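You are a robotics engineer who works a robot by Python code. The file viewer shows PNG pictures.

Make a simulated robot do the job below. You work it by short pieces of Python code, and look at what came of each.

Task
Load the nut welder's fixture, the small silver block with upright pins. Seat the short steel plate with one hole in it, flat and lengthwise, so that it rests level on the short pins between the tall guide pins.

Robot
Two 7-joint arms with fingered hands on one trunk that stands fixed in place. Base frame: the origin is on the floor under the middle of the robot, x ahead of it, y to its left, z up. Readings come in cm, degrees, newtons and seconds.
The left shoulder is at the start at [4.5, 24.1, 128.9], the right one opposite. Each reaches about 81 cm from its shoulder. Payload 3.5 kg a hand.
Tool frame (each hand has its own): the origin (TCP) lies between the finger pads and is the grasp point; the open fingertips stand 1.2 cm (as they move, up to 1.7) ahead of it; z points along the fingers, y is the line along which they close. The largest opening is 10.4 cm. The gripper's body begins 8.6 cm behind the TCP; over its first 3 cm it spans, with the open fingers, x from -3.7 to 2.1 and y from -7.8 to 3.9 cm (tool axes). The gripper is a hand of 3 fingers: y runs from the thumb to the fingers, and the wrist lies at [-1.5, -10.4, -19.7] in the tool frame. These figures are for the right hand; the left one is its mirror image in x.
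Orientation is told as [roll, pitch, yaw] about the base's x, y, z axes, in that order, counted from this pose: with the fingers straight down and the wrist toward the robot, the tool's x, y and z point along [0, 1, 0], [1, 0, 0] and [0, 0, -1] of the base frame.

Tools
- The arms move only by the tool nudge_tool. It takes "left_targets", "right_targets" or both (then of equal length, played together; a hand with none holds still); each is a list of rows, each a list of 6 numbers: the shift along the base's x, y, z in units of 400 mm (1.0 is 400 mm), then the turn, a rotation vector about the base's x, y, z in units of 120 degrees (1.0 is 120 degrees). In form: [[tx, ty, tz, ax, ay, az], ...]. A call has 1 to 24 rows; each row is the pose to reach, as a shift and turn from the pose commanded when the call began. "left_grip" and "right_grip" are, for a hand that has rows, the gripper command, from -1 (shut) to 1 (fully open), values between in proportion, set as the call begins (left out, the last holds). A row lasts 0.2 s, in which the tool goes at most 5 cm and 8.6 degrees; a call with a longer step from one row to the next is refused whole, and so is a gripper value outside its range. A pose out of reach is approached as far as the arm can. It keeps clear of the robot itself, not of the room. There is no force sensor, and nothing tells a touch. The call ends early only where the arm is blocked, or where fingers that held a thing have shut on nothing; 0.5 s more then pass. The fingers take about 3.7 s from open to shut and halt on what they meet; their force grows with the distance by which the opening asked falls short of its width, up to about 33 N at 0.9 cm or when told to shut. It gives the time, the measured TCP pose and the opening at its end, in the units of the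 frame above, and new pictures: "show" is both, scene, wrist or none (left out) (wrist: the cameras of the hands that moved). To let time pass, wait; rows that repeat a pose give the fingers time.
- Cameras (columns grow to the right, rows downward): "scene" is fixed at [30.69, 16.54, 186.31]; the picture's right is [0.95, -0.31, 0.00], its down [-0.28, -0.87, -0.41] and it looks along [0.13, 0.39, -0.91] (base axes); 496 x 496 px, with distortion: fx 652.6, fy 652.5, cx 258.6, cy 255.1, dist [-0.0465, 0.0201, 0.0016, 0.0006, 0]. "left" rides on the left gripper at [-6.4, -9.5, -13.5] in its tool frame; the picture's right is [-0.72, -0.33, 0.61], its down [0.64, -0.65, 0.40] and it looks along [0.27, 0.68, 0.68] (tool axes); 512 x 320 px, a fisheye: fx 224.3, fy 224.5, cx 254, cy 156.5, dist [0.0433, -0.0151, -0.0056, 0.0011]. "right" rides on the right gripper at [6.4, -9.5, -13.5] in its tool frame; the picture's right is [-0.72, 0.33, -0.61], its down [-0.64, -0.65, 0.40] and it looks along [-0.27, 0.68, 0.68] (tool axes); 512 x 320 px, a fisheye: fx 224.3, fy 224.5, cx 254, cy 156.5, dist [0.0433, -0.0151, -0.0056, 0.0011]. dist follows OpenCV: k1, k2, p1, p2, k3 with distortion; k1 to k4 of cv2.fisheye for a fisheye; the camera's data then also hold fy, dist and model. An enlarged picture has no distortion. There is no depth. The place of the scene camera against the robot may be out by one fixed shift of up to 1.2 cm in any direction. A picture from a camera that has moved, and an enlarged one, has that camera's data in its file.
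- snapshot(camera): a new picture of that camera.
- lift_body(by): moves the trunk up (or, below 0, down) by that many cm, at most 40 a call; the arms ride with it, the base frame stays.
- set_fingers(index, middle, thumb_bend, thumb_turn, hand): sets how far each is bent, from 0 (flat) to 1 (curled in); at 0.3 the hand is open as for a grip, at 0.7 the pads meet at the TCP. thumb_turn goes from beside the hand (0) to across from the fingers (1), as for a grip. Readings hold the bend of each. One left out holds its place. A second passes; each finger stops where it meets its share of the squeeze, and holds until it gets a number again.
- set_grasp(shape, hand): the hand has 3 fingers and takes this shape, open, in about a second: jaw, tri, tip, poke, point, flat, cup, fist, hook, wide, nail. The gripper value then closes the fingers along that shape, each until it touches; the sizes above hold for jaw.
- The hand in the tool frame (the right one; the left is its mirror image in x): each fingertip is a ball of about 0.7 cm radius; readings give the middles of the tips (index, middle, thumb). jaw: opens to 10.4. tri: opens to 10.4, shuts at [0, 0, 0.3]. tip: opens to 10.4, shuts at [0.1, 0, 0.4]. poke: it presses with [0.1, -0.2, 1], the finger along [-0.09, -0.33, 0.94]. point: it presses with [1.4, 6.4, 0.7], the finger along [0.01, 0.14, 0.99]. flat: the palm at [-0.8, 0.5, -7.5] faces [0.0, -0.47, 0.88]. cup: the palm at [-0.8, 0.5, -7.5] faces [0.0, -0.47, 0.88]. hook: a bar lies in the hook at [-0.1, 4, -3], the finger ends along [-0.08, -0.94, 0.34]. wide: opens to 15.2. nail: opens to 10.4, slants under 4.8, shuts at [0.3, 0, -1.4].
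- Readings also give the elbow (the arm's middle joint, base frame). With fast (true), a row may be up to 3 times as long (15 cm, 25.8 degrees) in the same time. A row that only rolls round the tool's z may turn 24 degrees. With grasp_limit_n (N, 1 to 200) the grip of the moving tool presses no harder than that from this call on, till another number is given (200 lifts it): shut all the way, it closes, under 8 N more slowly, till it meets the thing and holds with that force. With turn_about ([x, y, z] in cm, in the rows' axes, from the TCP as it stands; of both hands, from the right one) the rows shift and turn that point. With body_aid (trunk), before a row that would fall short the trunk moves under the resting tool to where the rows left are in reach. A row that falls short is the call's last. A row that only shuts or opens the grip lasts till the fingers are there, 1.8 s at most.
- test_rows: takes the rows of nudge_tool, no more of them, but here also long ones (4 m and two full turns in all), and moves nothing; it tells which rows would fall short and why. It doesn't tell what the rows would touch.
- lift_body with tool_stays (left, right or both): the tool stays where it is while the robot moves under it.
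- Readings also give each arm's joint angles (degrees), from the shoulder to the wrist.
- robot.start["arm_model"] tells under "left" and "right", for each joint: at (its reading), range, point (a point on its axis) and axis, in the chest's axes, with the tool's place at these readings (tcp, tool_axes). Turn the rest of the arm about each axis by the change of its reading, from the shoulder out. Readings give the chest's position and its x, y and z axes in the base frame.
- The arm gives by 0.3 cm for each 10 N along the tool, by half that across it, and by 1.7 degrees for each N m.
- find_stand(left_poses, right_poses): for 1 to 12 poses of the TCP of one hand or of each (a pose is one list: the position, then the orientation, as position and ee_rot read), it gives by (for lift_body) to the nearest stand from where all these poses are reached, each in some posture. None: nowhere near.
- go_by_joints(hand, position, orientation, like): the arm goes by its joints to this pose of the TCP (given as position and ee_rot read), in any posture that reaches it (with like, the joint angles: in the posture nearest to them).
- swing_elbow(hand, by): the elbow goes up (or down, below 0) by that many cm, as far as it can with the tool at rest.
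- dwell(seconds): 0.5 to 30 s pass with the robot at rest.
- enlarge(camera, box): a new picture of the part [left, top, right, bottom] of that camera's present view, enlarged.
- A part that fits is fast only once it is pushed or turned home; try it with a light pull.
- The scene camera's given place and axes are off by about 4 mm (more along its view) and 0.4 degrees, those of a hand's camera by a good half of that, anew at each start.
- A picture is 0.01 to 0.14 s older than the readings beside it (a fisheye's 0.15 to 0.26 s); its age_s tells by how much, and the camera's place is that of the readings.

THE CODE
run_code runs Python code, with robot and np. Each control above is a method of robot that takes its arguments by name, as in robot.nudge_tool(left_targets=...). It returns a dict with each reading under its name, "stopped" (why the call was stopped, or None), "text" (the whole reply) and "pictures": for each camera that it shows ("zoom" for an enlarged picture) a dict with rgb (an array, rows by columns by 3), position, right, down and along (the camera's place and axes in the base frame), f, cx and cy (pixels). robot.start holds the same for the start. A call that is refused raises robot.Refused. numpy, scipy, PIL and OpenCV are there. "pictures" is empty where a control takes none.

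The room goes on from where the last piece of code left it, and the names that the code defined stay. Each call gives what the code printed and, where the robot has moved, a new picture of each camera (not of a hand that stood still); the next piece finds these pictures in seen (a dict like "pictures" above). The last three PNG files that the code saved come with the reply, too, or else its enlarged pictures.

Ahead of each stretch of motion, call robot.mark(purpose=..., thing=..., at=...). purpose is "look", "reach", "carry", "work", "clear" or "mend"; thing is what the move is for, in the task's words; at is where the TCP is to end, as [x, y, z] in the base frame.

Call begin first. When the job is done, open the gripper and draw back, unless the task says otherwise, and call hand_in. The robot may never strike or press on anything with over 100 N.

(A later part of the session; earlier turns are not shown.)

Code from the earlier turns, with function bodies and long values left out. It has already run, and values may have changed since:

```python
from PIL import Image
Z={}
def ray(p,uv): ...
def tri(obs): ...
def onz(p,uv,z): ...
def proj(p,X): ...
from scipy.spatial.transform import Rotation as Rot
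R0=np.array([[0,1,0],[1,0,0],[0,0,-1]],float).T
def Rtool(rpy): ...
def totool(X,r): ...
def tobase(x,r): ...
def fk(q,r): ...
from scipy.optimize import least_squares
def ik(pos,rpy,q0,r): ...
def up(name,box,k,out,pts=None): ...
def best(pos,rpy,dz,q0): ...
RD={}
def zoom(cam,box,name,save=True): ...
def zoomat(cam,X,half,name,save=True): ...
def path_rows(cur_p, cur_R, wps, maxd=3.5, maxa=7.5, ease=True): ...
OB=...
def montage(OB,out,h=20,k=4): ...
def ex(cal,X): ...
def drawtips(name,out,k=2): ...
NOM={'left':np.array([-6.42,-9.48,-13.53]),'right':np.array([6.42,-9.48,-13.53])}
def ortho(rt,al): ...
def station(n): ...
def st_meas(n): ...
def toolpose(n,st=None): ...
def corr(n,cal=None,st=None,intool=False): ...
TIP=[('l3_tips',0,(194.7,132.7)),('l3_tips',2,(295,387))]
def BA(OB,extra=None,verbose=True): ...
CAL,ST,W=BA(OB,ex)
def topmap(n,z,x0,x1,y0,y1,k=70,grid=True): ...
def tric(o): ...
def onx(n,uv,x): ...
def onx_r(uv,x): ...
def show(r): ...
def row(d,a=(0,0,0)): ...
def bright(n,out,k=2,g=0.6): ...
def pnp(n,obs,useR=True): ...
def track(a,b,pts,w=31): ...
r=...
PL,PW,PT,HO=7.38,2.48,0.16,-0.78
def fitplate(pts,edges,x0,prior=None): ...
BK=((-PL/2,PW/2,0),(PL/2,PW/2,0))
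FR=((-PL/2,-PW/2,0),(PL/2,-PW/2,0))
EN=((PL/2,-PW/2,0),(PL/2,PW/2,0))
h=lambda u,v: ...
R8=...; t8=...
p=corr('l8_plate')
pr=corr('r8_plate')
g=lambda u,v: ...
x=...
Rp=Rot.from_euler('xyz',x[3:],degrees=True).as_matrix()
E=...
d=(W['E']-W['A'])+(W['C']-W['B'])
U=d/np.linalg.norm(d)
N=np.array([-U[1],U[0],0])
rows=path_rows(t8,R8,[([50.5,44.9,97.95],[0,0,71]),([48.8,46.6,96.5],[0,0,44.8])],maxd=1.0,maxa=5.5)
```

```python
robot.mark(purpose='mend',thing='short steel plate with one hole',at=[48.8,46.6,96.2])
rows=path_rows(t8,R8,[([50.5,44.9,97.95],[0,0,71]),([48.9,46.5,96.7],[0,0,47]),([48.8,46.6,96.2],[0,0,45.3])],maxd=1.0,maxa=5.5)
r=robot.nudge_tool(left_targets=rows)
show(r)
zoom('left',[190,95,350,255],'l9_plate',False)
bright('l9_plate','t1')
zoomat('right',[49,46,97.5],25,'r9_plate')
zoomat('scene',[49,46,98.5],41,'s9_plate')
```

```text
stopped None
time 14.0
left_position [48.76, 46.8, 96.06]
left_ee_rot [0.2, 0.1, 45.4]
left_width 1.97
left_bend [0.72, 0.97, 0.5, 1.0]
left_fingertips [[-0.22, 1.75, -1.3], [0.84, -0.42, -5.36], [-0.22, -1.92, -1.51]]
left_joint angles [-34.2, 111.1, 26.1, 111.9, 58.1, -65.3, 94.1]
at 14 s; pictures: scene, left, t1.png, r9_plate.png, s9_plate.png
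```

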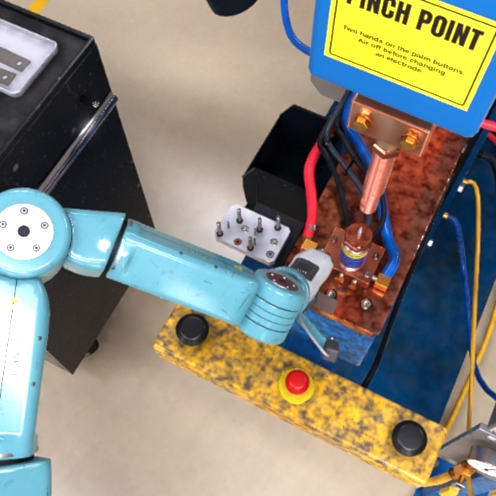

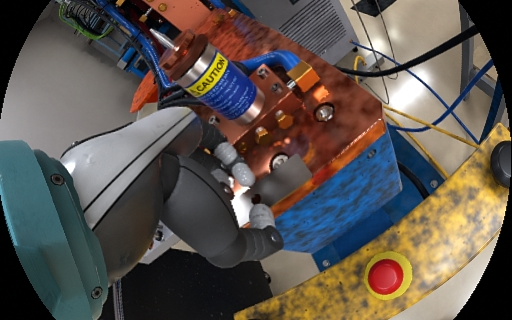

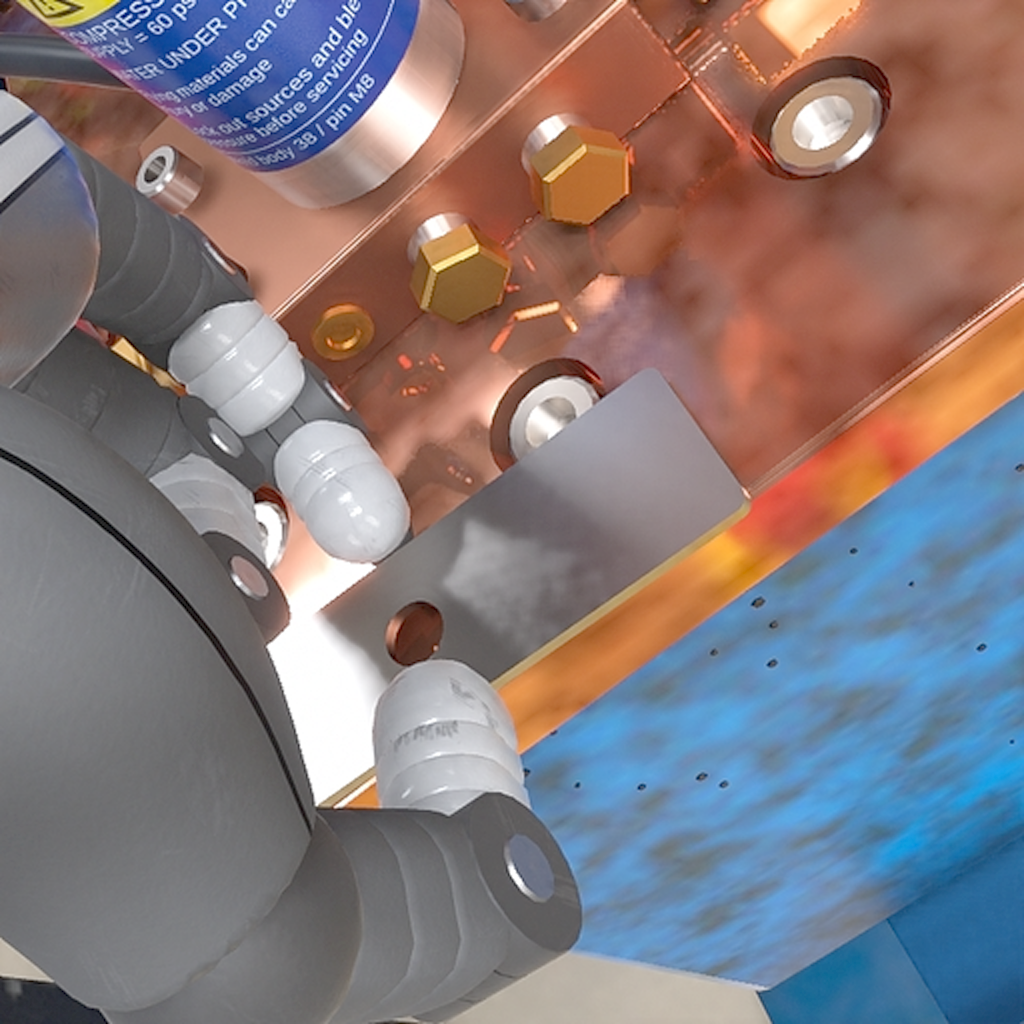

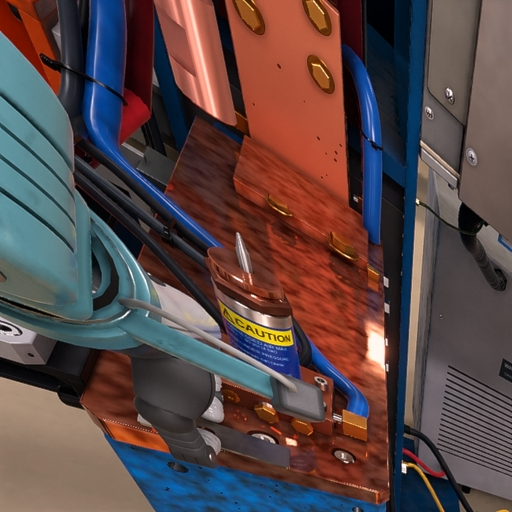

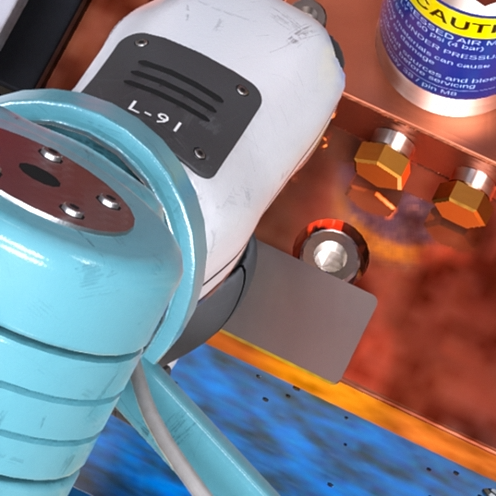

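```python
OB['boltR']=[('s9_plate',(490,500)),('l8_plate',h(838,533)),('l9_plate',h(822,123)),('r9_plate',(343,457))]
zoomat('scene',[54,45,97],41,'s9_b',False)
zoomat('left',W['bolt_blk2'],25,'l9_b2',False)
zoomat('left',W['lowpin'],25,'l9_pin',False)
X,e=tric(OB['boltR'][1:]);print(X,e)
G={'a':[('s9_b',tuple(proj(corr('s9_b'),X)))]+OB['boltR'][1:],
'b':[('l9_b2',tuple(proj(corr('l9_b2'),W['bolt_blk2']))),('l9_pin',tuple(proj(corr('l9_pin'),W['lowpin']))),('l4_pin',tuple(proj(corr('l4_pin'),W['lowpin']))),('l9_plate',h(156,170))]}
print(G)
montage(G,'m1',h=60,k=2)
```

```text
[56.57 43.04 96.08] [0.05, 0.14, 0.14]
{'a': [('s9_b', (np.float64(337.17546001737), np.float64(310.4163264083976))), ('l8_plate', (418.75, 266.25)), ('l9_plate', (410.75, 61.25)), ('r9_plate', (343, 457))], 'b': [('l9_b2', (np.float64(249.56687078426268), np.float64(270.32552845727673))), ('l9_pin', (np.float64(271.34295143866393), np.float64(278.71720602826304))), ('l4_pin', (np.float64(272.3098304860114), np.float64(278.72524186737326))), ('l9_plate', (77.75, 84.75))]}
at 14 s; pictures: m1.png
```

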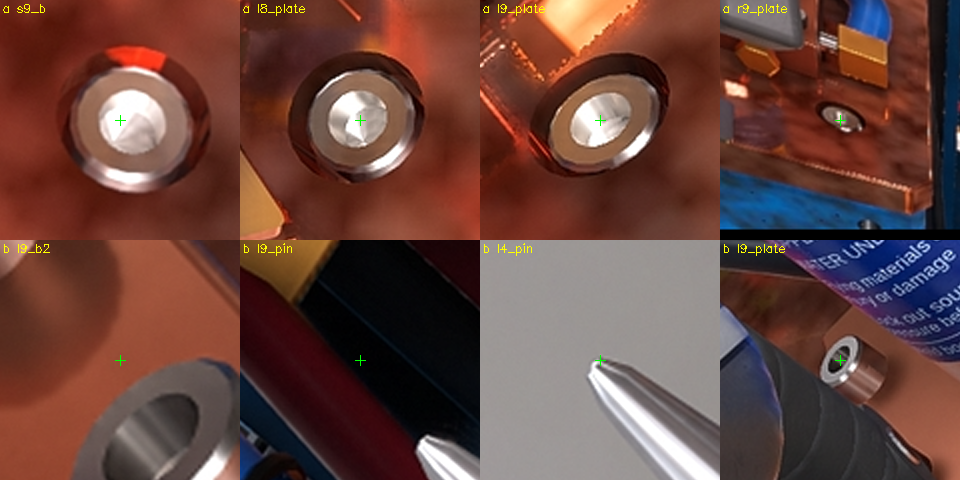

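```python
OB['boltR']=[('s9_b',(343.4,310.5)),('l8_plate',(417.3,265.7)),('l9_plate',(410.75,60.9)),('r9_plate',(343,456.3))]
OB['bolt_blk2']+=[('l9_b2',(249.57+15.3,270.33+38.5)),('l8_plate',h(680,238))]
OB['bolt_blk']+=[('l9_plate',(77.3,84.9)),('l8_plate',h(337,289))]
OB['lowpin']+=[('l9_pin',(271.3+32.5,278.7+41.5)),('l4_pin',(270.3,282.7))]
OB['boltM']=[('s9_plate',(330,257)),('l9_plate',h(551,422))]
OB['sock']=[('s_plate6',(159,56)),('l9_plate',h(343,332)),('l3_plate',(132,75)),('l8_plate',h(420,394)),('l_plate',(102,339)),('l2_plate',(148,311)),('r_plate',(209,215))]
TIP+=[('l8_plate',0,h(357,510)),('l8_plate',2,h(444,730))]
CAL,ST,W2=BA(OB,ex);W.update(W2)
for n in ['l3_plate','l4_plate','l8_plate','l9_plate']:
    rr=RD[n];t,Rm=toolpose(n);print(n,t,np.array(rr['left_position']),Z[n]['position']-Rm@NOM['left'],fk(rr['left_joint angles'],rr)[0])
```

```text
chi2 4443.267368269614 {'left': array([-0.16,  0.07,  0.3 ,  0.4 ,  0.3 , -0.69]), 'right': array([-0.28, -0.19,  0.29,  0.08,  0.23, -0.02]), 'scene': array([ 0.76, -0.22,  0.59, -0.05,  0.02,  0.09])} [0.04 0.04 0.09 0.11 0.1  0.11 0.12 0.11 0.11 0.12 0.11 0.12 0.34 0.33
 0.24 0.2  0.2  0.14]
['left', '31.95', '48.76', '129.97'] [ 0.16  0.07 -0.19  0.11  0.07 -0.14]
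['left', '32.04', '48.58', '120.07'] [ 0.18 -0.01 -0.07  0.18  0.11 -0.16]
['left', '48.76', '46.8', '96.06'] [-0.04 -0.15 -0.08 -0.59 -0.71  0.77]
['left', '49.58', '42.87', '103.44'] [-0.23  0.08 -0.06  0.03  0.11 -0.12]
['left', '51.83', '43.85', '99.04'] [-0.05 -0.18  0.34  0.05  0.01 -0.12]
['left', '52.02', '44.46', '96.64'] [-0.13  0.09  0.17  0.14  0.18 -0.18]
['right', '40.2', '7.23', '117.1'] [ 0.13  0.02 -0.01 -0.03 -0.08 -0.05]
['right', '40.22', '7.25', '126.91'] [ 0.04  0.06 -0.04 -0.02 -0.03 -0.04]
['right', '40.26', '7.26', '116.97'] [-0.08  0.01 -0.05 -0.03  0.04  0.05]
hole [52.28 44.24 97.21] [0.05 0.06 0.09] [0.06, 0.02, 0.01, 0.02, 0.03, 0.03, 0.03]
boltL [49.7  50.77 96.87] [0.05 0.07 0.09] [0.04, 0.02, 0.02, 0.03, 0.06]
bolt_blk [53.17 50.72 99.69] [0.05 0.07 0.09] [0.21, 0.28, 0.3, 0.15, 0.21, 0.14, 0.88, 0.16]
bolt_blk2 [57.58 46.31 99.37] [0.05 0.07 0.09] [0.01, 0.12, 0.11, 0.05, 0.08, 0.08, 0.39, 0.06]
lowpin [ 56.24  49.51 109.08] [0.06 0.08 0.08] [0.17, 0.28, 0.19, 0.06, 0.17, 0.49, 0.18]
A [ 39.23  59.14 102.46] [0.07 0.08 0.11] [0.02, 0.01]
B [ 42.68  60.37 102.46] [0.07 0.08 0.11] [0.02, 0.01]
C [ 45.07  57.99 102.46] [0.07 0.07 0.11] [0.02, 0.01, 0.02]
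D [ 47.75  57.45 102.46] [0.07 0.07 0.11] [0.03, 0.01, 0.01]
E [ 42.84  55.54 102.46] [0.07 0.07 0.11] [0.01, 0.01, 0.01]
s1 [ 40.77  59.83 100.51] [0.08 0.09 0.15] [0.01, 0.01, 0.01]
w1 [43.02 58.77 98.79] [0.07 0.08 0.12] [0.02, 0.01, 0.01]
red [41.34 57.09 98.79] [0.06 0.08 0.12] [0.03, 0.01, 0.02]
w2 [46.47 55.4  98.8 ] [0.07 0.07 0.11] [0.02, 0.01, 0.0]
g [45.32 53.69 98.81] [0.07 0.07 0.11] [0.03, 0.0, 0.01]
dot [45.16 52.47 98.22] [0.07 0.07 0.13] [0.03, 0.02, 0.01]
boltR [56.39 43.06 96.27] [0.06 0.07 0.1 ] [0.13, 0.05, 0.04, 0.01]
boltM [52.03 46.   96.07] [0.06 0.09 0.14] [0.12, 0.04]
sock [52.83 49.14 97.75] [0.05 0.07 0.09] [0.05, 0.35, 0.12, 0.1, 0.13, 0.16, 0.08]
l3_plate [ 49.4   42.87 103.48] [ 49.58  42.87 103.44] [ 49.68  42.74 103.65] [ 49.65  42.85 103.31]
l4_plate [51.9  44.51 96.93] [52.02 44.46 96.64] [52.02 44.42 96.92] [52.04 44.47 96.48]
l8_plate [51.78 43.67 99.55] [51.83 43.85 99.04] [51.85 43.89 99.38] [51.79 43.85 99.07]
l9_plate [48.71 46.57 96.06] [48.76 46.8  96.06] [48.76 46.53 96.13] [48.76 46.73 95.96]
at 14 s; pictures: none, as the robot has not moved
```

```python
OB['bolt_blk']=[o for o in OB['bolt_blk'] if o[0]!='l9_plate']
OB['bolt_rear']=[('l9_plate',(77.3,84.9)),('s3_hand',(245,107)),('r_plate',(171,114))]
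CAL,ST,W2=BA(OB,ex);W.update(W2)
for n in ['l_fix','l2_fix','l3_plate','l4_plate','l8_plate','l9_plate']:
    rr=RD[n];t,Rm=toolpose(n);print(n,t,np.array(rr['left_position'])-t,Z[n]['position']-Rm@NOM['left']-t,fk(rr['left_joint angles'],rr)[0]-t)
```

```text
chi2 67.33162275172542 {'left': array([-0.02, -0.06,  0.11,  0.09,  0.05, -0.05]), 'right': array([ 0.11,  0.03,  0.12, -0.04,  0.13,  0.01]), 'scene': array([ 0.51, -0.05, -0.77,  0.11,  0.09,  0.13])} [0.04 0.04 0.09 0.11 0.09 0.11 0.12 0.11 0.11 0.12 0.11 0.12 0.35 0.33
 0.24 0.19 0.2  0.13]
['left', '31.95', '48.76', '129.97'] [-0.01 -0.02  0.01 -0.04 -0.01 -0.01]
['left', '32.04', '48.58', '120.07'] [-0.01 -0.   -0.03  0.02  0.04 -0.03]
['left', '48.76', '46.8', '96.06'] [ 0.07 -0.04  0.22 -0.04 -0.07  0.07]
['left', '49.58', '42.87', '103.44'] [-0.12  0.09 -0.14  0.01  0.03 -0.02]
['left', '51.83', '43.85', '99.04'] [ 0.05 -0.04  0.03  0.   -0.01  0.01]
['left', '52.02', '44.46', '96.64'] [-0.03  0.06 -0.1   0.    0.03 -0.02]
['right', '40.2', '7.23', '117.1'] [ 0.05 -0.06 -0.05 -0.04  0.01 -0.06]
['right', '40.22', '7.25', '126.91'] [-0.   -0.01  0.02  0.   -0.02  0.02]
['right', '40.26', '7.26', '116.97'] [-0.01  0.02  0.01  0.02  0.    0.01]
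hole [52.35 44.37 96.74] [0.05 0.06 0.09] [0.01, 0.03, 0.02, 0.03, 0.0, 0.03, 0.01]
boltL [49.73 51.02 96.45] [0.05 0.07 0.09] [0.01, 0.02, 0.01, 0.02, 0.05]
bolt_blk [53.18 51.11 98.99] [0.05 0.07 0.09] [0.0, 0.01, 0.01, 0.02, 0.02, 0.0, 0.01]
bolt_blk2 [57.83 46.44 98.98] [0.05 0.07 0.09] [0.03, 0.01, 0.01, 0.01, 0.01, 0.02, 0.02, 0.0]
lowpin [ 56.51  49.49 109.04] [0.06 0.08 0.08] [0.03, 0.04, 0.04, 0.05, 0.05, 0.03, 0.02]
A [ 39.12  59.49 102.22] [0.07 0.08 0.11] [0.01, 0.01]
B [ 42.63  60.74 102.22] [0.07 0.08 0.11] [0.01, 0.01]
C [ 45.04  58.31 102.22] [0.07 0.07 0.11] [0.01, 0.02, 0.02]
D [ 47.77  57.77 102.22] [0.07 0.07 0.11] [0.01, 0.01, 0.01]
E [ 42.77  55.82 102.22] [0.07 0.07 0.11] [0.01, 0.01, 0.01]
s1 [ 40.67  60.2  100.27] [0.08 0.09 0.15] [0.02, 0.0, 0.01]
w1 [42.99 59.17 98.43] [0.07 0.08 0.12] [0.01, 0.01, 0.0]
red [41.28 57.45 98.43] [0.06 0.08 0.12] [0.01, 0.01, 0.01]
w2 [46.48 55.73 98.44] [0.07 0.07 0.11] [0.01, 0.01, 0.01]
g [45.3  53.98 98.44] [0.07 0.07 0.11] [0.02, 0.0, 0.01]
dot [45.16 52.76 97.79] [0.07 0.07 0.13] [0.02, 0.02, 0.01]
boltR [56.53 42.97 96.29] [0.06 0.07 0.1 ] [0.05, 0.01, 0.01, 0.0]
boltM [52.02 45.79 96.58] [0.06 0.09 0.14] [0.02, 0.01]
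sock [52.97 49.33 97.49] [0.05 0.07 0.09] [0.01, 0.01, 0.02, 0.01, 0.01, 0.01, 0.06]
bolt_rear [55.22 53.25 99.15] [0.06 0.08 0.1 ] [0.02, 0.04, 0.02]
l_fix [ 31.98  48.63 130.04] [-0.03  0.13 -0.07] [ 0.06 -0.11  0.06] [ 0.03  0.13 -0.11]
l2_fix [ 32.01  48.58 120.13] [ 0.03  0.   -0.06] [-0.02 -0.    0.11] [-0.08  0.14 -0.07]
l3_plate [ 49.52  42.89 103.39] [ 0.06 -0.02  0.05] [ 0.17 -0.16  0.24] [ 0.13 -0.04 -0.08]
l4_plate [52.   44.47 96.66] [ 0.02 -0.01 -0.02] [ 0.03 -0.1   0.22] [ 0.04 -0.01 -0.18]
l8_plate [51.88 43.82 99.24] [-0.05  0.03 -0.2 ] [-0.04  0.05  0.13] [-0.09  0.03 -0.17]
l9_plate [48.82 46.68 96.36] [-0.06  0.12 -0.3 ] [-0.08 -0.05 -0.15] [-0.06  0.05 -0.4 ]
at 14 s; pictures: none, as the robot has not moved
```

```python
W['blkFR']=tric([('l4_plate',(330,136)),('l3_plate',(412,23)),('s_plate',(386,175)),('l8_plate',h(735,329))])[0]
t7,R7=pnp('l7_plate',[('l7_plate',W['hole'],h(409,630)),('l7_plate',W['bolt_blk2'],h(552,157)),('l7_plate',W['blkFR'],h(609,263))])
print('hole in tool at grasp',R7.T@(W['hole']-t7))
t9,R9=toolpose('l9_plate');print(t9,Rot.from_matrix(R9@R0.T).as_euler('xyz',degrees=True))
p=corr('l9_plate');ps=corr('s9_plate')
x=fitplate([(p,(HO,0,0),h(414,634),1)],
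 [(p,BK,h(460,505),1),(p,BK,h(630,378),1),(p,EN,h(667,382),1),(p,EN,h(738,478),1),(p,FR,h(730,516),1),(p,FR,h(505,675),1),(p,FR,h(330,796),1),
  (ps,BK,(270,245),1),(ps,BK,(365,289),1),(ps,EN,(374,310),1),(ps,EN,(345,372),1),(ps,FR,(230,333),1),(ps,FR,(325,377),1)],[49.3,46,96.9,0,0,-45])
Rp=Rot.from_euler('xyz',x[3:],degrees=True).as_matrix()
for c in [(PL/2,PW/2,0),(PL/2,-PW/2,0),(-PL/2,PW/2,0),(-PL/2,-PW/2,0),(HO,0,0),(0,0,0)]:print(c,x[:3]+Rp@c,R9.T@(x[:3]+Rp@c-t9),(x[:3]+Rp@c)@N)
zp=W['hole'][2]-PT
print([round(onz(corr('s_plate'),uv,zp)@N,2) for uv in [(5,246),(100,290),(200,336),(390,425)]], onz(p,h(765,489),zp)@N, onz(p,h(1010,305),zp)@N)
up('s9_plate',[200,200,450,450],4,'t1',[proj(ps,x[:3]+Rp@c) for c in BK+FR])
up('r9_plate',[130,380,330,500],5,'t2',[proj(corr('r9_plate'),x[:3]+Rp@c) for c in BK+FR])
zoom('left',[225,150,285,210],'l9_tips',False);bright('l9_tips','t3',g=0.8)
```

```text
pnp [52.36 44.39 95.94] [ 0.04 -0.07  0.03 -0.   -0.02  0.03] [ 0.54  0.64 -0.43  0.46 -0.03 -1.  ]
hole in tool at grasp [ 0.   -0.02 -0.8 ]
[48.82 46.68 96.36] [ 0.18  0.11 45.52]
plate [ 49.29  45.97  97.19   0.56   6.91 -43.58] sd [0.02 0.03 0.05 0.87 1.11 0.61] rms 1.1342022963802945
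(3.69, 1.24, 0) [52.8  44.35 96.76] [-4.48  1.12 -0.41] 68.71271425114934
(3.69, -1.24, 0) [51.09 42.55 96.73] [-4.51 -1.36 -0.38] 66.23371082444919
(-3.69, 1.24, 0) [47.5  49.4  97.64] [ 2.85  1.01 -1.28] 68.50888852145252
(-3.69, -1.24, 0) [45.79 47.6  97.62] [ 2.81 -1.47 -1.25] 66.02988509475236
(-0.78, 0, 0) [48.73 46.51 97.28] [-0.06 -0.19 -0.92] 67.34975711615363
(0, 0, 0) [49.29 45.97 97.19] [-0.83 -0.18 -0.83] 67.37129967295085
[np.float64(66.47), np.float64(66.5), np.float64(66.54), np.float64(66.57)] 66.35587238376945 66.32161948808319
at 14 s; pictures: t1.png, t2.png, t3.png
```

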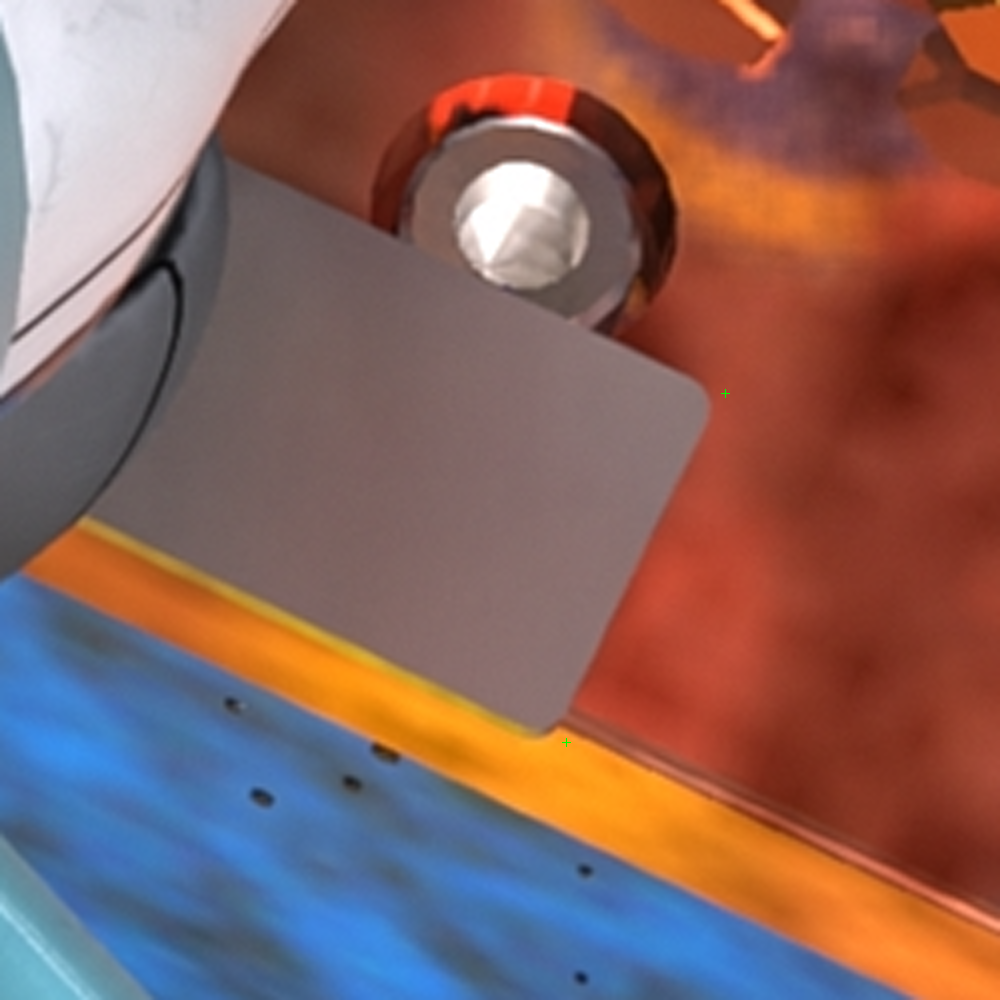

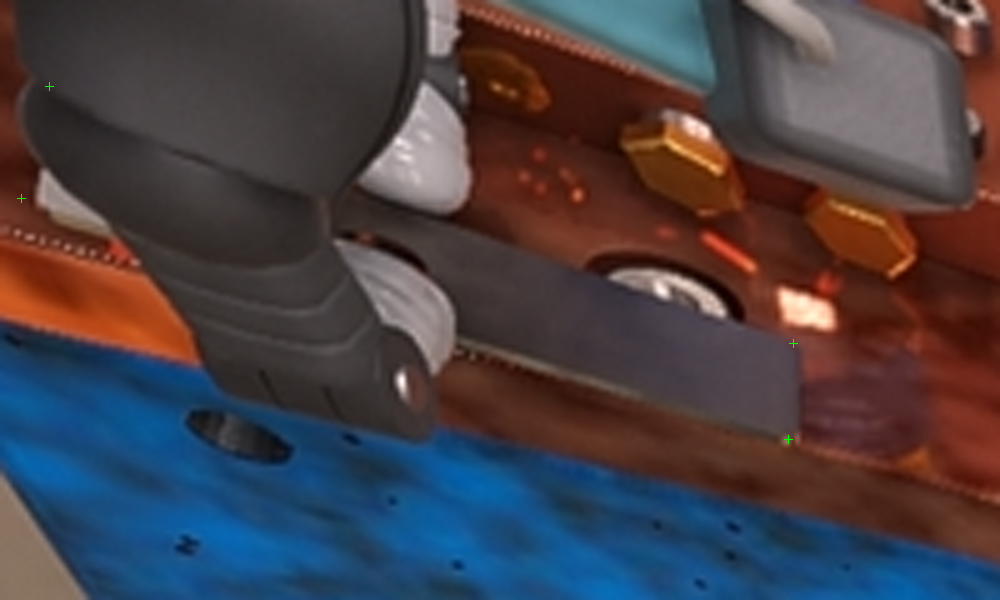

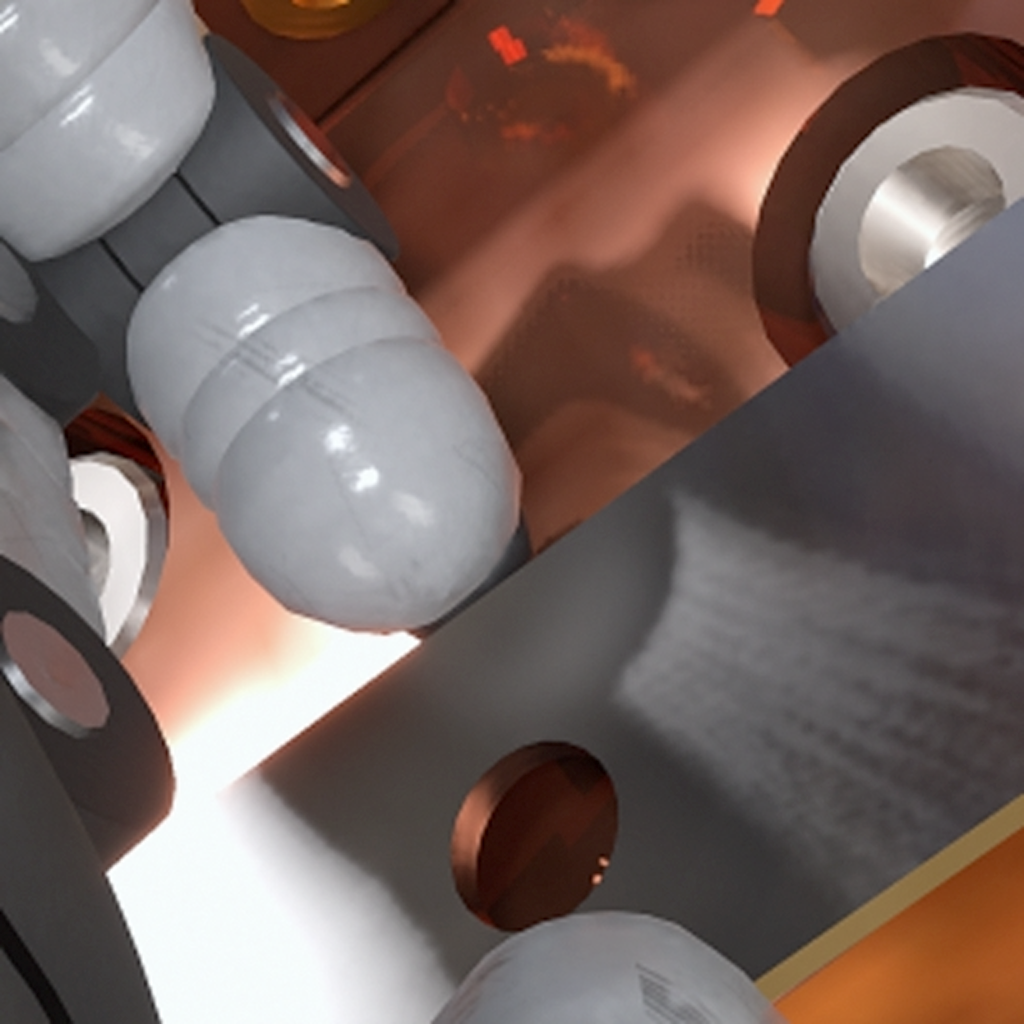

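```python
Rtilt=Rot.from_rotvec(U*np.radians(14)).as_matrix()@Rtool([0,0,45])
rows=path_rows(t9,R9,[([49.3,46.1,96],Rtilt),([47,48,105],Rtilt),([42.5,58.5,105],Rtilt),([42.5,58.5,99.3],Rtilt)],maxd=4,maxa=7)
q=robot.test_rows(left_targets=rows);print(q['text'])
if 'every row is in reach' in q['text']:
    robot.mark(purpose='mend',thing='short steel plate with one hole',at=[48.75,46.62,95.9])
    r=robot.nudge_tool(left_targets=[row(-0.08*N+[0,0,-0.4])])
    zoom('left',[190,95,350,255],'l10_plate',False);show(r)
    r=robot.nudge_tool(left_targets=[row([0,0,0])],left_grip=2*3.05/10.4-1)
    show(r)
    zoom('left',[190,95,350,255],'l11_plate',False);bright('l11_plate','t1',g=0.8)
    zoom('left',[200,40,350,190],'l11_marks',False);bright('l11_marks','t2',g=0.8)
    zoomat('scene',[49,46,98.5],41,'s11_plate',False);up('s11_plate',[200,200,450,450],4,'t3')
```

```text
every row is in reach
left fingertips at the last pose, as now bent (base frame): [[43.6, 59.3, 100.7], [40.7, 57.9, 104.1], [41.1, 56.8, 100.0]]
stopped None
time 14.7
left_position [48.89, 46.73, 95.95]
left_ee_rot [0.2, -0.1, 45.4]
left_width 2.0
left_bend [0.72, 0.97, 0.5, 1.0]
left_fingertips [[-0.22, 1.75, -1.3], [0.84, -0.42, -5.36], [-0.22, -1.92, -1.51]]
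left_joint angles [-34.5, 111.0, 26.0, 112.0, 57.6, -65.2, 94.7]
stopped None
time 15.9
left_position [48.77, 46.56, 95.84]
left_ee_rot [0.2, -0.1, 45.4]
left_width 3.06
left_bend [0.7, 0.97, 0.5, 1.0]
left_fingertips [[-0.18, 2.24, -1.36], [0.84, -0.42, -5.36], [-0.2, -2.33, -1.5]]
left_joint angles [-34.5, 111.0, 25.9, 112.2, 57.4, -65.2, 94.9]
at 16 s; pictures: scene, left, t1.png, t2.png, t3.png
```

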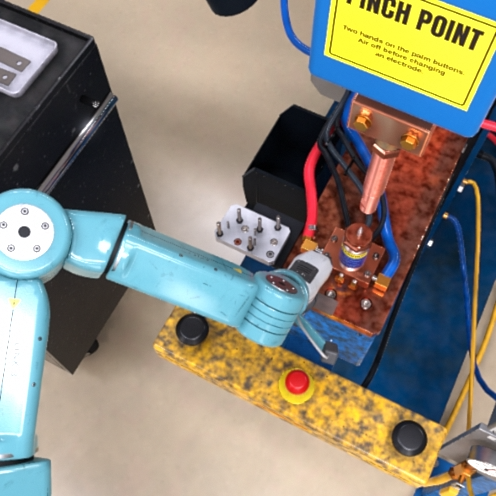

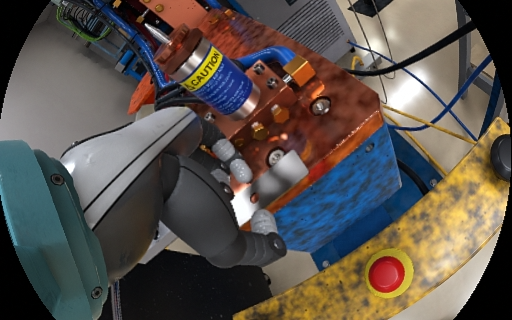

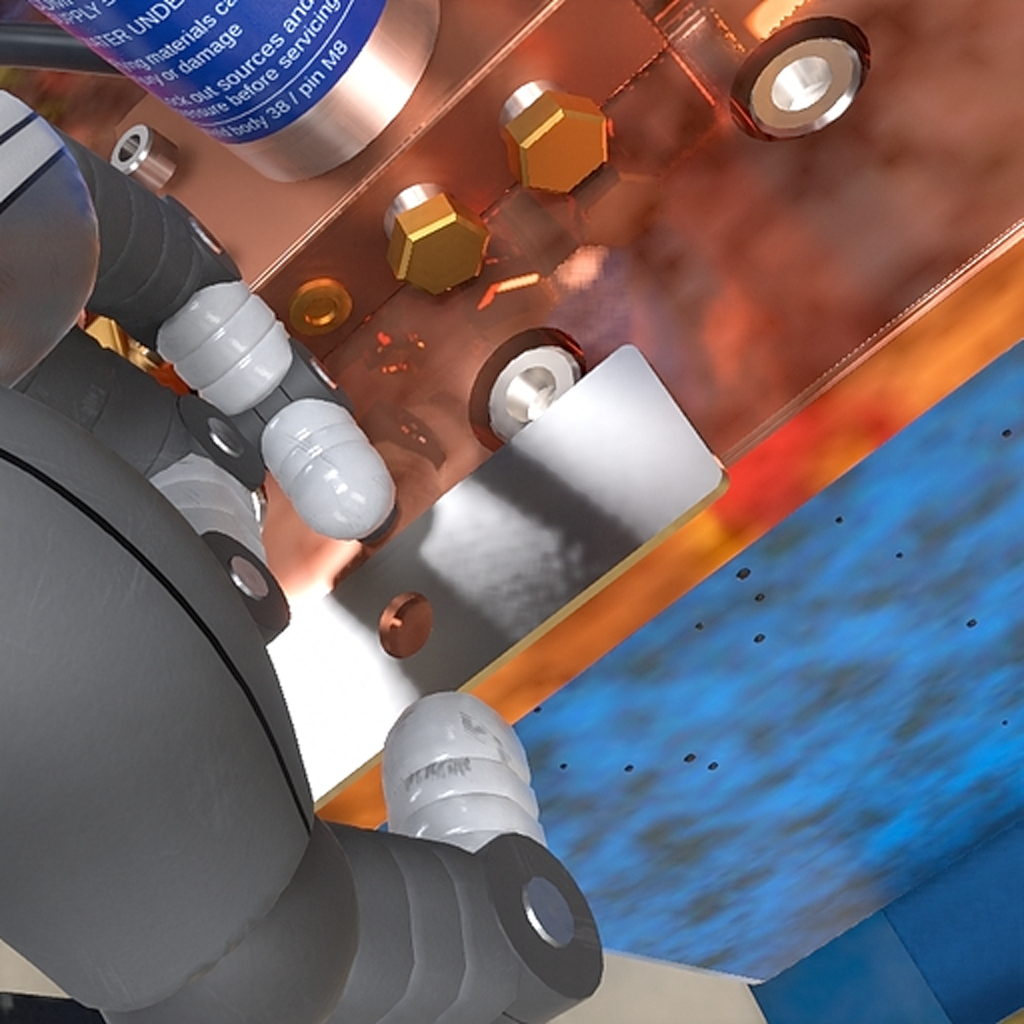

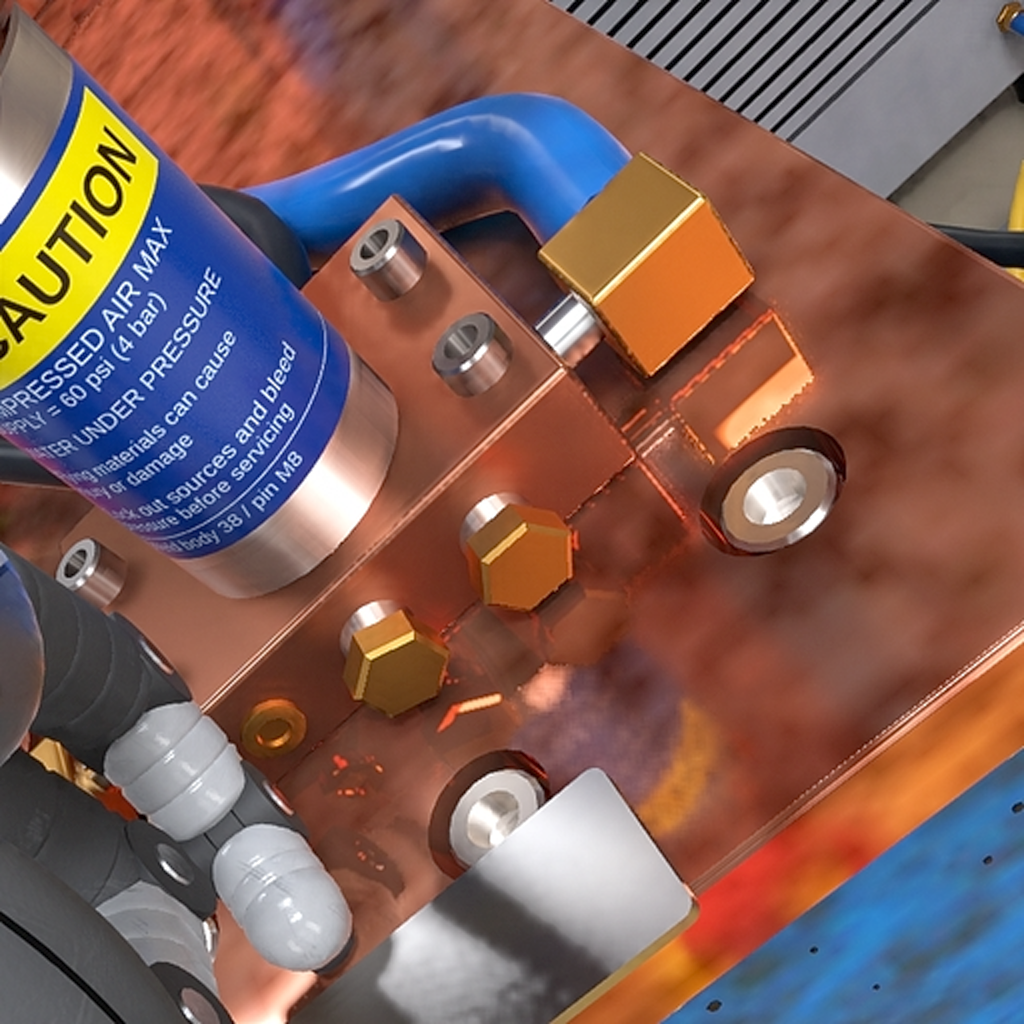

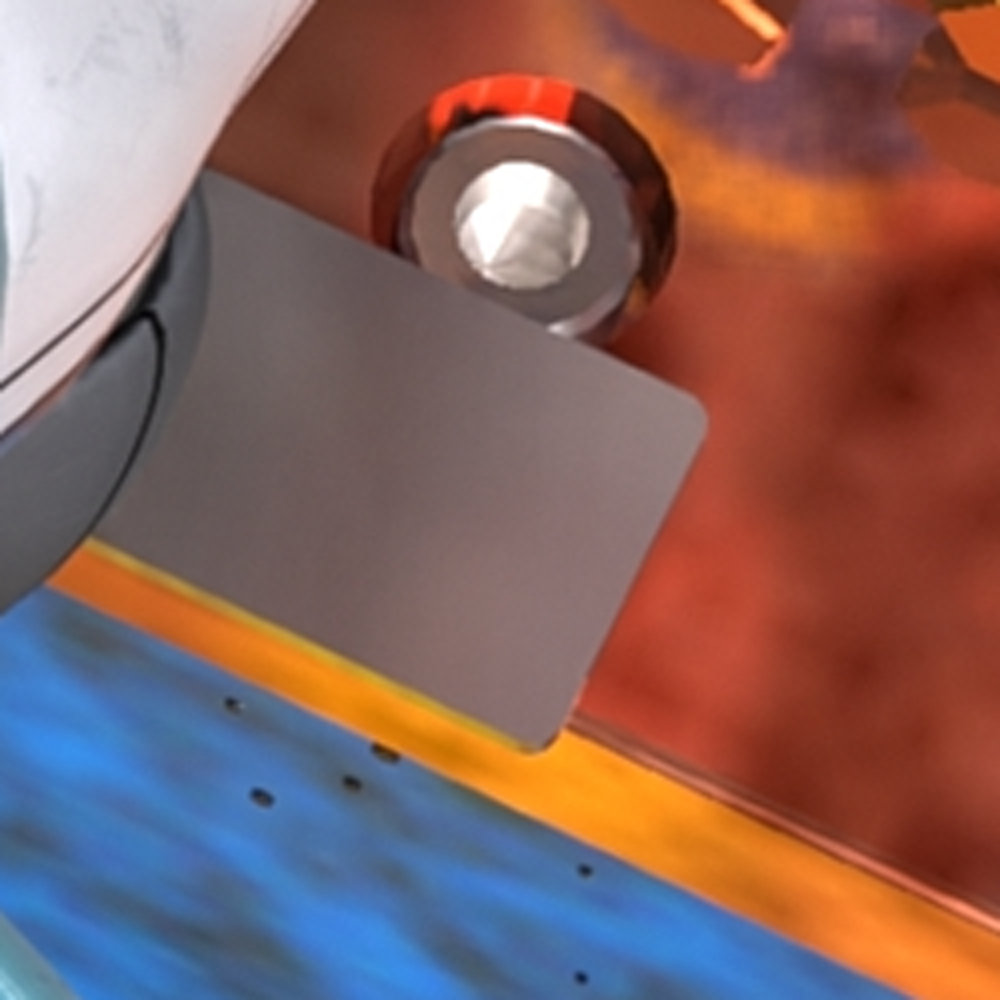

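```python
t11,R11=pnp('l11_plate',[('l11_plate',W['bolt_rear'],h(131,149)),('l11_plate',W['boltR'],h(802,83)),('l11_plate',W['sock'],h(321,307)),('l11_plate',W['boltM'],h(530,394)),('l11_marks',W['bolt_blk2'],h(463,343))])
p=corr('l11_plate');ps=corr('s11_plate');g=lambda u,v:(200+(u+.5)/4-.5,200+(v+.5)/4-.5)
ZP=W['hole'][2]
x=fitplate([(p,(HO,0,0),h(405,625),1)],
 [(p,BK,h(450,491),1),(p,BK,h(615,353),1),(p,EN,h(645,362),1),(p,EN,h(712,452),1),(p,FR,h(705,496),1),(p,FR,h(480,671),1),(p,FR,h(330,793),1),
  (ps,BK,g(250,187),1),(ps,BK,g(670,381),1),(ps,EN,g(698,450),1),(ps,EN,g(572,710),1),(ps,FR,g(130,556),1),(ps,FR,g(490,729),1)],[49.3,46,ZP,0,0,-45],prior=lambda x:[(x[2]-ZP)/0.05,x[3]/0.1,x[4]/0.1])
XP=x;print('centre in tool',R11.T@(x[:3]-t11),x[:3]@N,Rot.from_matrix(R11@R0.T).as_euler('xyz',degrees=True))
for uv in [(398,510),(368,545),(386,532)]:
    X=onz(p,h(*uv),ZP-PT+0.04);print('nail',R11.T@(X-t11))
# plate size check from the scene picture
c=[onz(corr('s_plate6'),uv,ZP) for uv in [(78,231),(103,327),(364,166),(391,259),(203,251)]]
print([np.linalg.norm(c[i]-c[j]) for i,j in [(0,1),(2,3),(0,2),(1,3)]],np.mean(c[:4],0)-c[4])
```

```text
pnp [48.64 46.62 95.83] [-0.1   0.11 -0.07  0.04  0.04 -0.08] [ 0.61 -0.69  0.37  2.23 -0.11 -0.16 -0.6  -0.4  -0.24 -1.03]
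plate [ 49.22  46.    96.78   0.01   0.   -44.91] sd [0.01 0.02 0.03 0.1  0.1  0.25] rms 0.6964225897349039
centre in tool [-0.85 -0.03 -0.96] 67.3387461019243 [ 0.25 -0.05 45.34]
nail [-0.55  1.7  -0.79]
nail [ 0.09  1.57 -0.79]
nail [-0.24  1.54 -0.79]
[np.float64(2.5569169333741653), np.float64(2.5125041808424253), np.float64(7.391610771047501), np.float64(7.382646393260699)] [ 0.79 -0.1   0.  ]
at 16 s; pictures: none, as the robot has not moved
```

```python
piv=R11@np.array([-0.2,1.65,-0.65])
robot.mark(purpose='mend',thing='short steel plate with one hole',at=[49.27,46.25,95.6])
rows=[row(0.25*U+[0,0,0.25],U*3),row(0.55*U+[0,0,0.3],U*8.5),row(0.7*U+[0,0,0.2],U*12.3),row(0.7*U+[0,0,0.08],U*12.3)]
r=robot.nudge_tool(left_targets=rows,turn_about=[float(a) for a in piv])
show(r)
zoom('left',[190,95,350,255],'l12_plate',False);bright('l12_plate','t1',g=0.8)
zoom('left',[225,150,285,210],'l12_tips',False);bright('l12_tips','t2',g=0.8)
zoomat('right',[49,46,97.5],25,'r12_plate',False);up('r12_plate',[130,380,330,500],5,'t3')
```

```text
stopped None
time 17.0
left_position [49.44, 46.21, 95.4]
left_ee_rot [0.0, -12.7, 45.5]
left_width 3.19
left_bend [0.7, 0.95, 0.5, 1.0]
left_fingertips [[-0.18, 2.24, -1.36], [0.89, -0.37, -4.94], [-0.2, -2.33, -1.5]]
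left_joint angles [-38.8, 112.5, 24.9, 119.4, 38.4, -70.6, 111.1]
at 17 s; pictures: scene, left, t1.png, t2.png, t3.png
```

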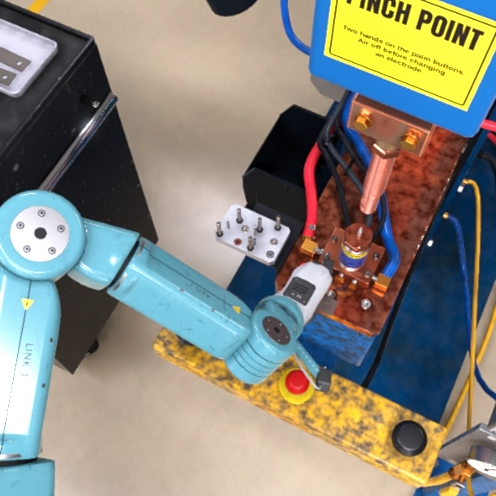

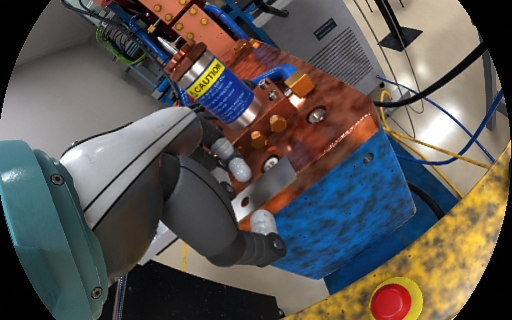

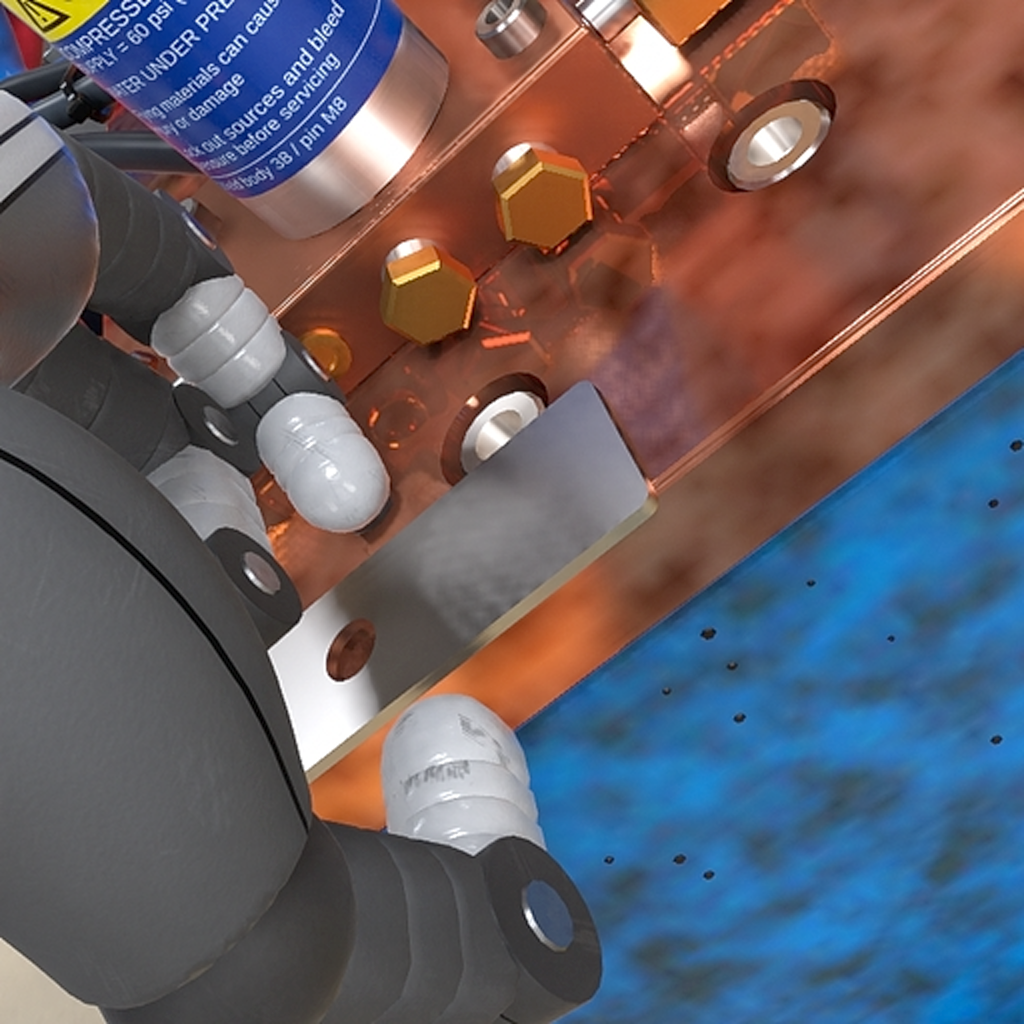

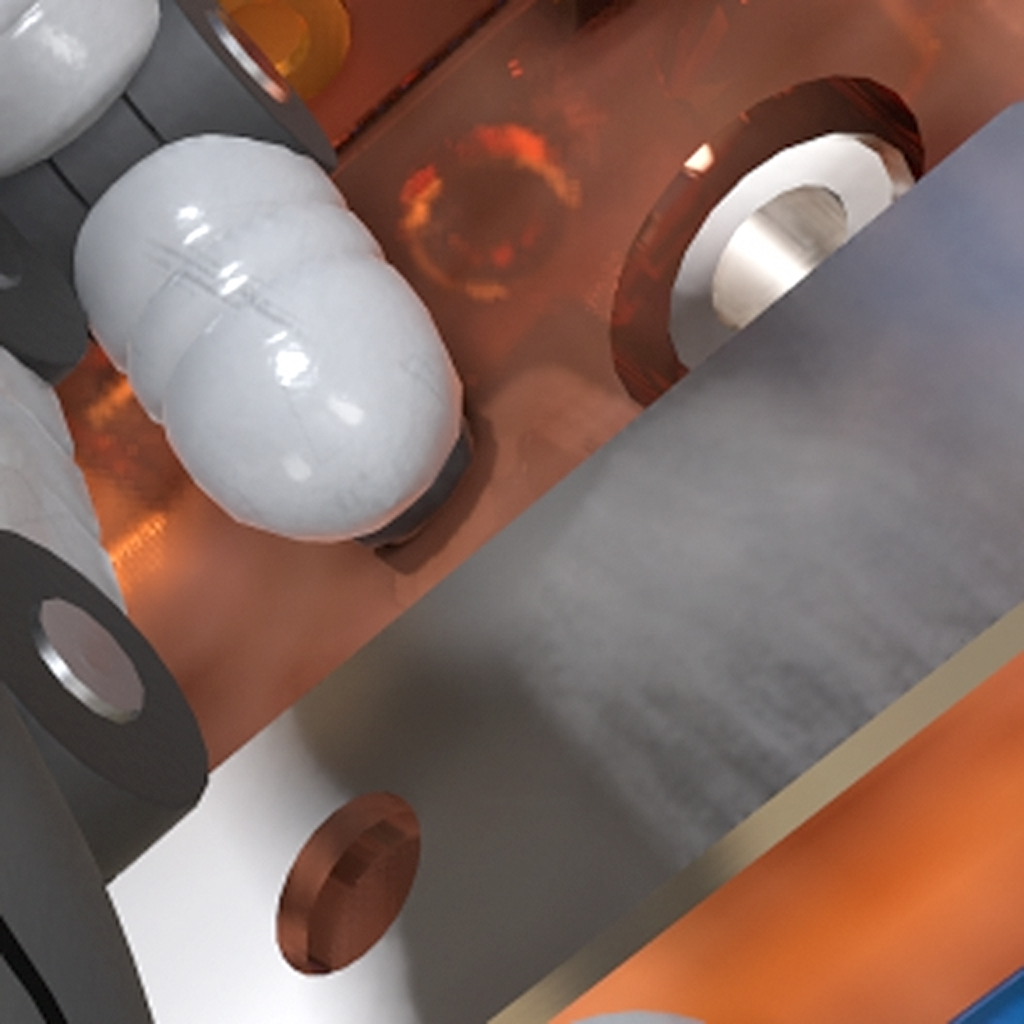

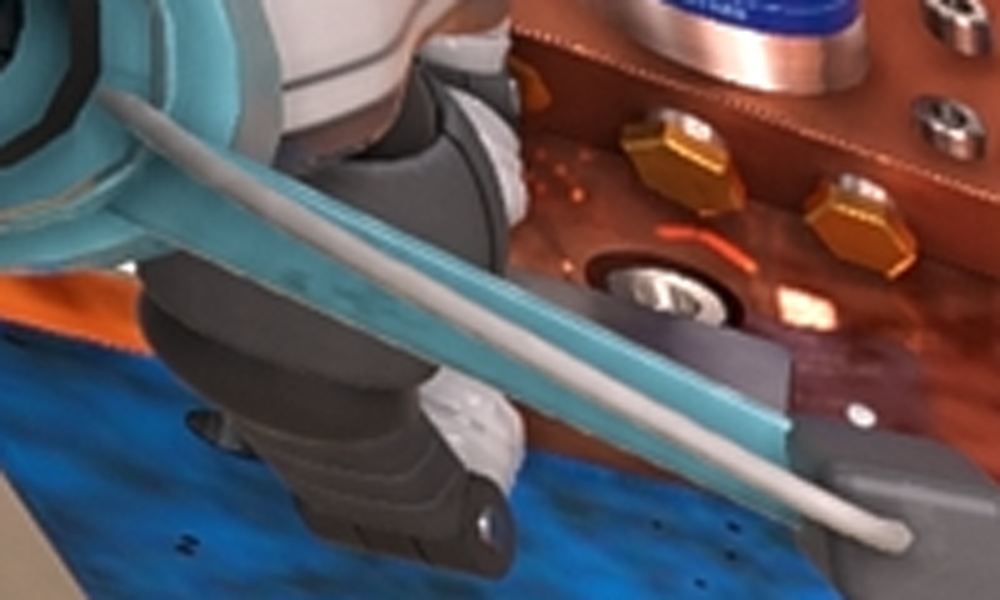

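```python
RP=Rot.from_euler('xyz',XP[3:],degrees=True).as_matrix()
t12,R12=pnp('l12_plate',[('l12_plate',W['boltR'],h(775,142)),('l12_plate',W['boltM'],h(499,436)),('l12_plate',W['bolt_blk2'],h(497,12)),('l12_plate',XP[:3]+RP@[HO,0,0],h(351,650))])
print('centre in tool',R12.T@(XP[:3]-t12))
for t in r['left_fingertips']: print(RP.T@(t12+R12@np.array(t)-XP[:3]))
print('thumb rivet',R12.T@(tric([('l12_plate',h(546,916)),('r12_plate',(130+486/5,380+524/5))])[0]-t12))
```

```text
pnp [49.34 46.3  95.54] [-0.11  0.09  0.04  0.05  0.08 -0.08] [ 0.65  2.15 -2.36 -1.32  1.69 -1.01 -0.01  0.15]
centre in tool [-0.13 -0.02 -1.28]
[0.04 2.18 0.57]
[-1.01 -1.15  3.5 ]
[ 0.08 -2.31 -0.29]
thumb rivet [-0.8  -4.61 -2.05]
at 17 s; pictures: none, as the robot has not moved
```

```python
robot.mark(purpose='mend',thing='short steel plate with one hole',at=[49.34,46.3,95.58])
r=robot.nudge_tool(left_targets=[row([0,0,0.03])],left_grip=-1,grasp_limit_n=10)
show(r)
zoom('left',[190,95,350,255],'l13_plate',False);bright('l13_plate','t1',g=0.8)
zoom('left',[225,155,295,225],'l13_tips',False);bright('l13_tips','t2',g=0.8)
```

```text
stopped None
time 18.5
left_position [49.43, 46.3, 95.58]
left_ee_rot [0.0, -12.7, 45.5]
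left_width 1.98
left_bend [0.72, 0.97, 0.5, 1.0]
left_fingertips [[-0.22, 1.7, -1.43], [0.88, -0.33, -5.33], [-0.21, -1.64, -1.58]]
left_joint angles [-38.5, 112.3, 24.8, 119.5, 38.4, -70.7, 110.8]
at 18 s; pictures: scene, left, t1.png, t2.png
```

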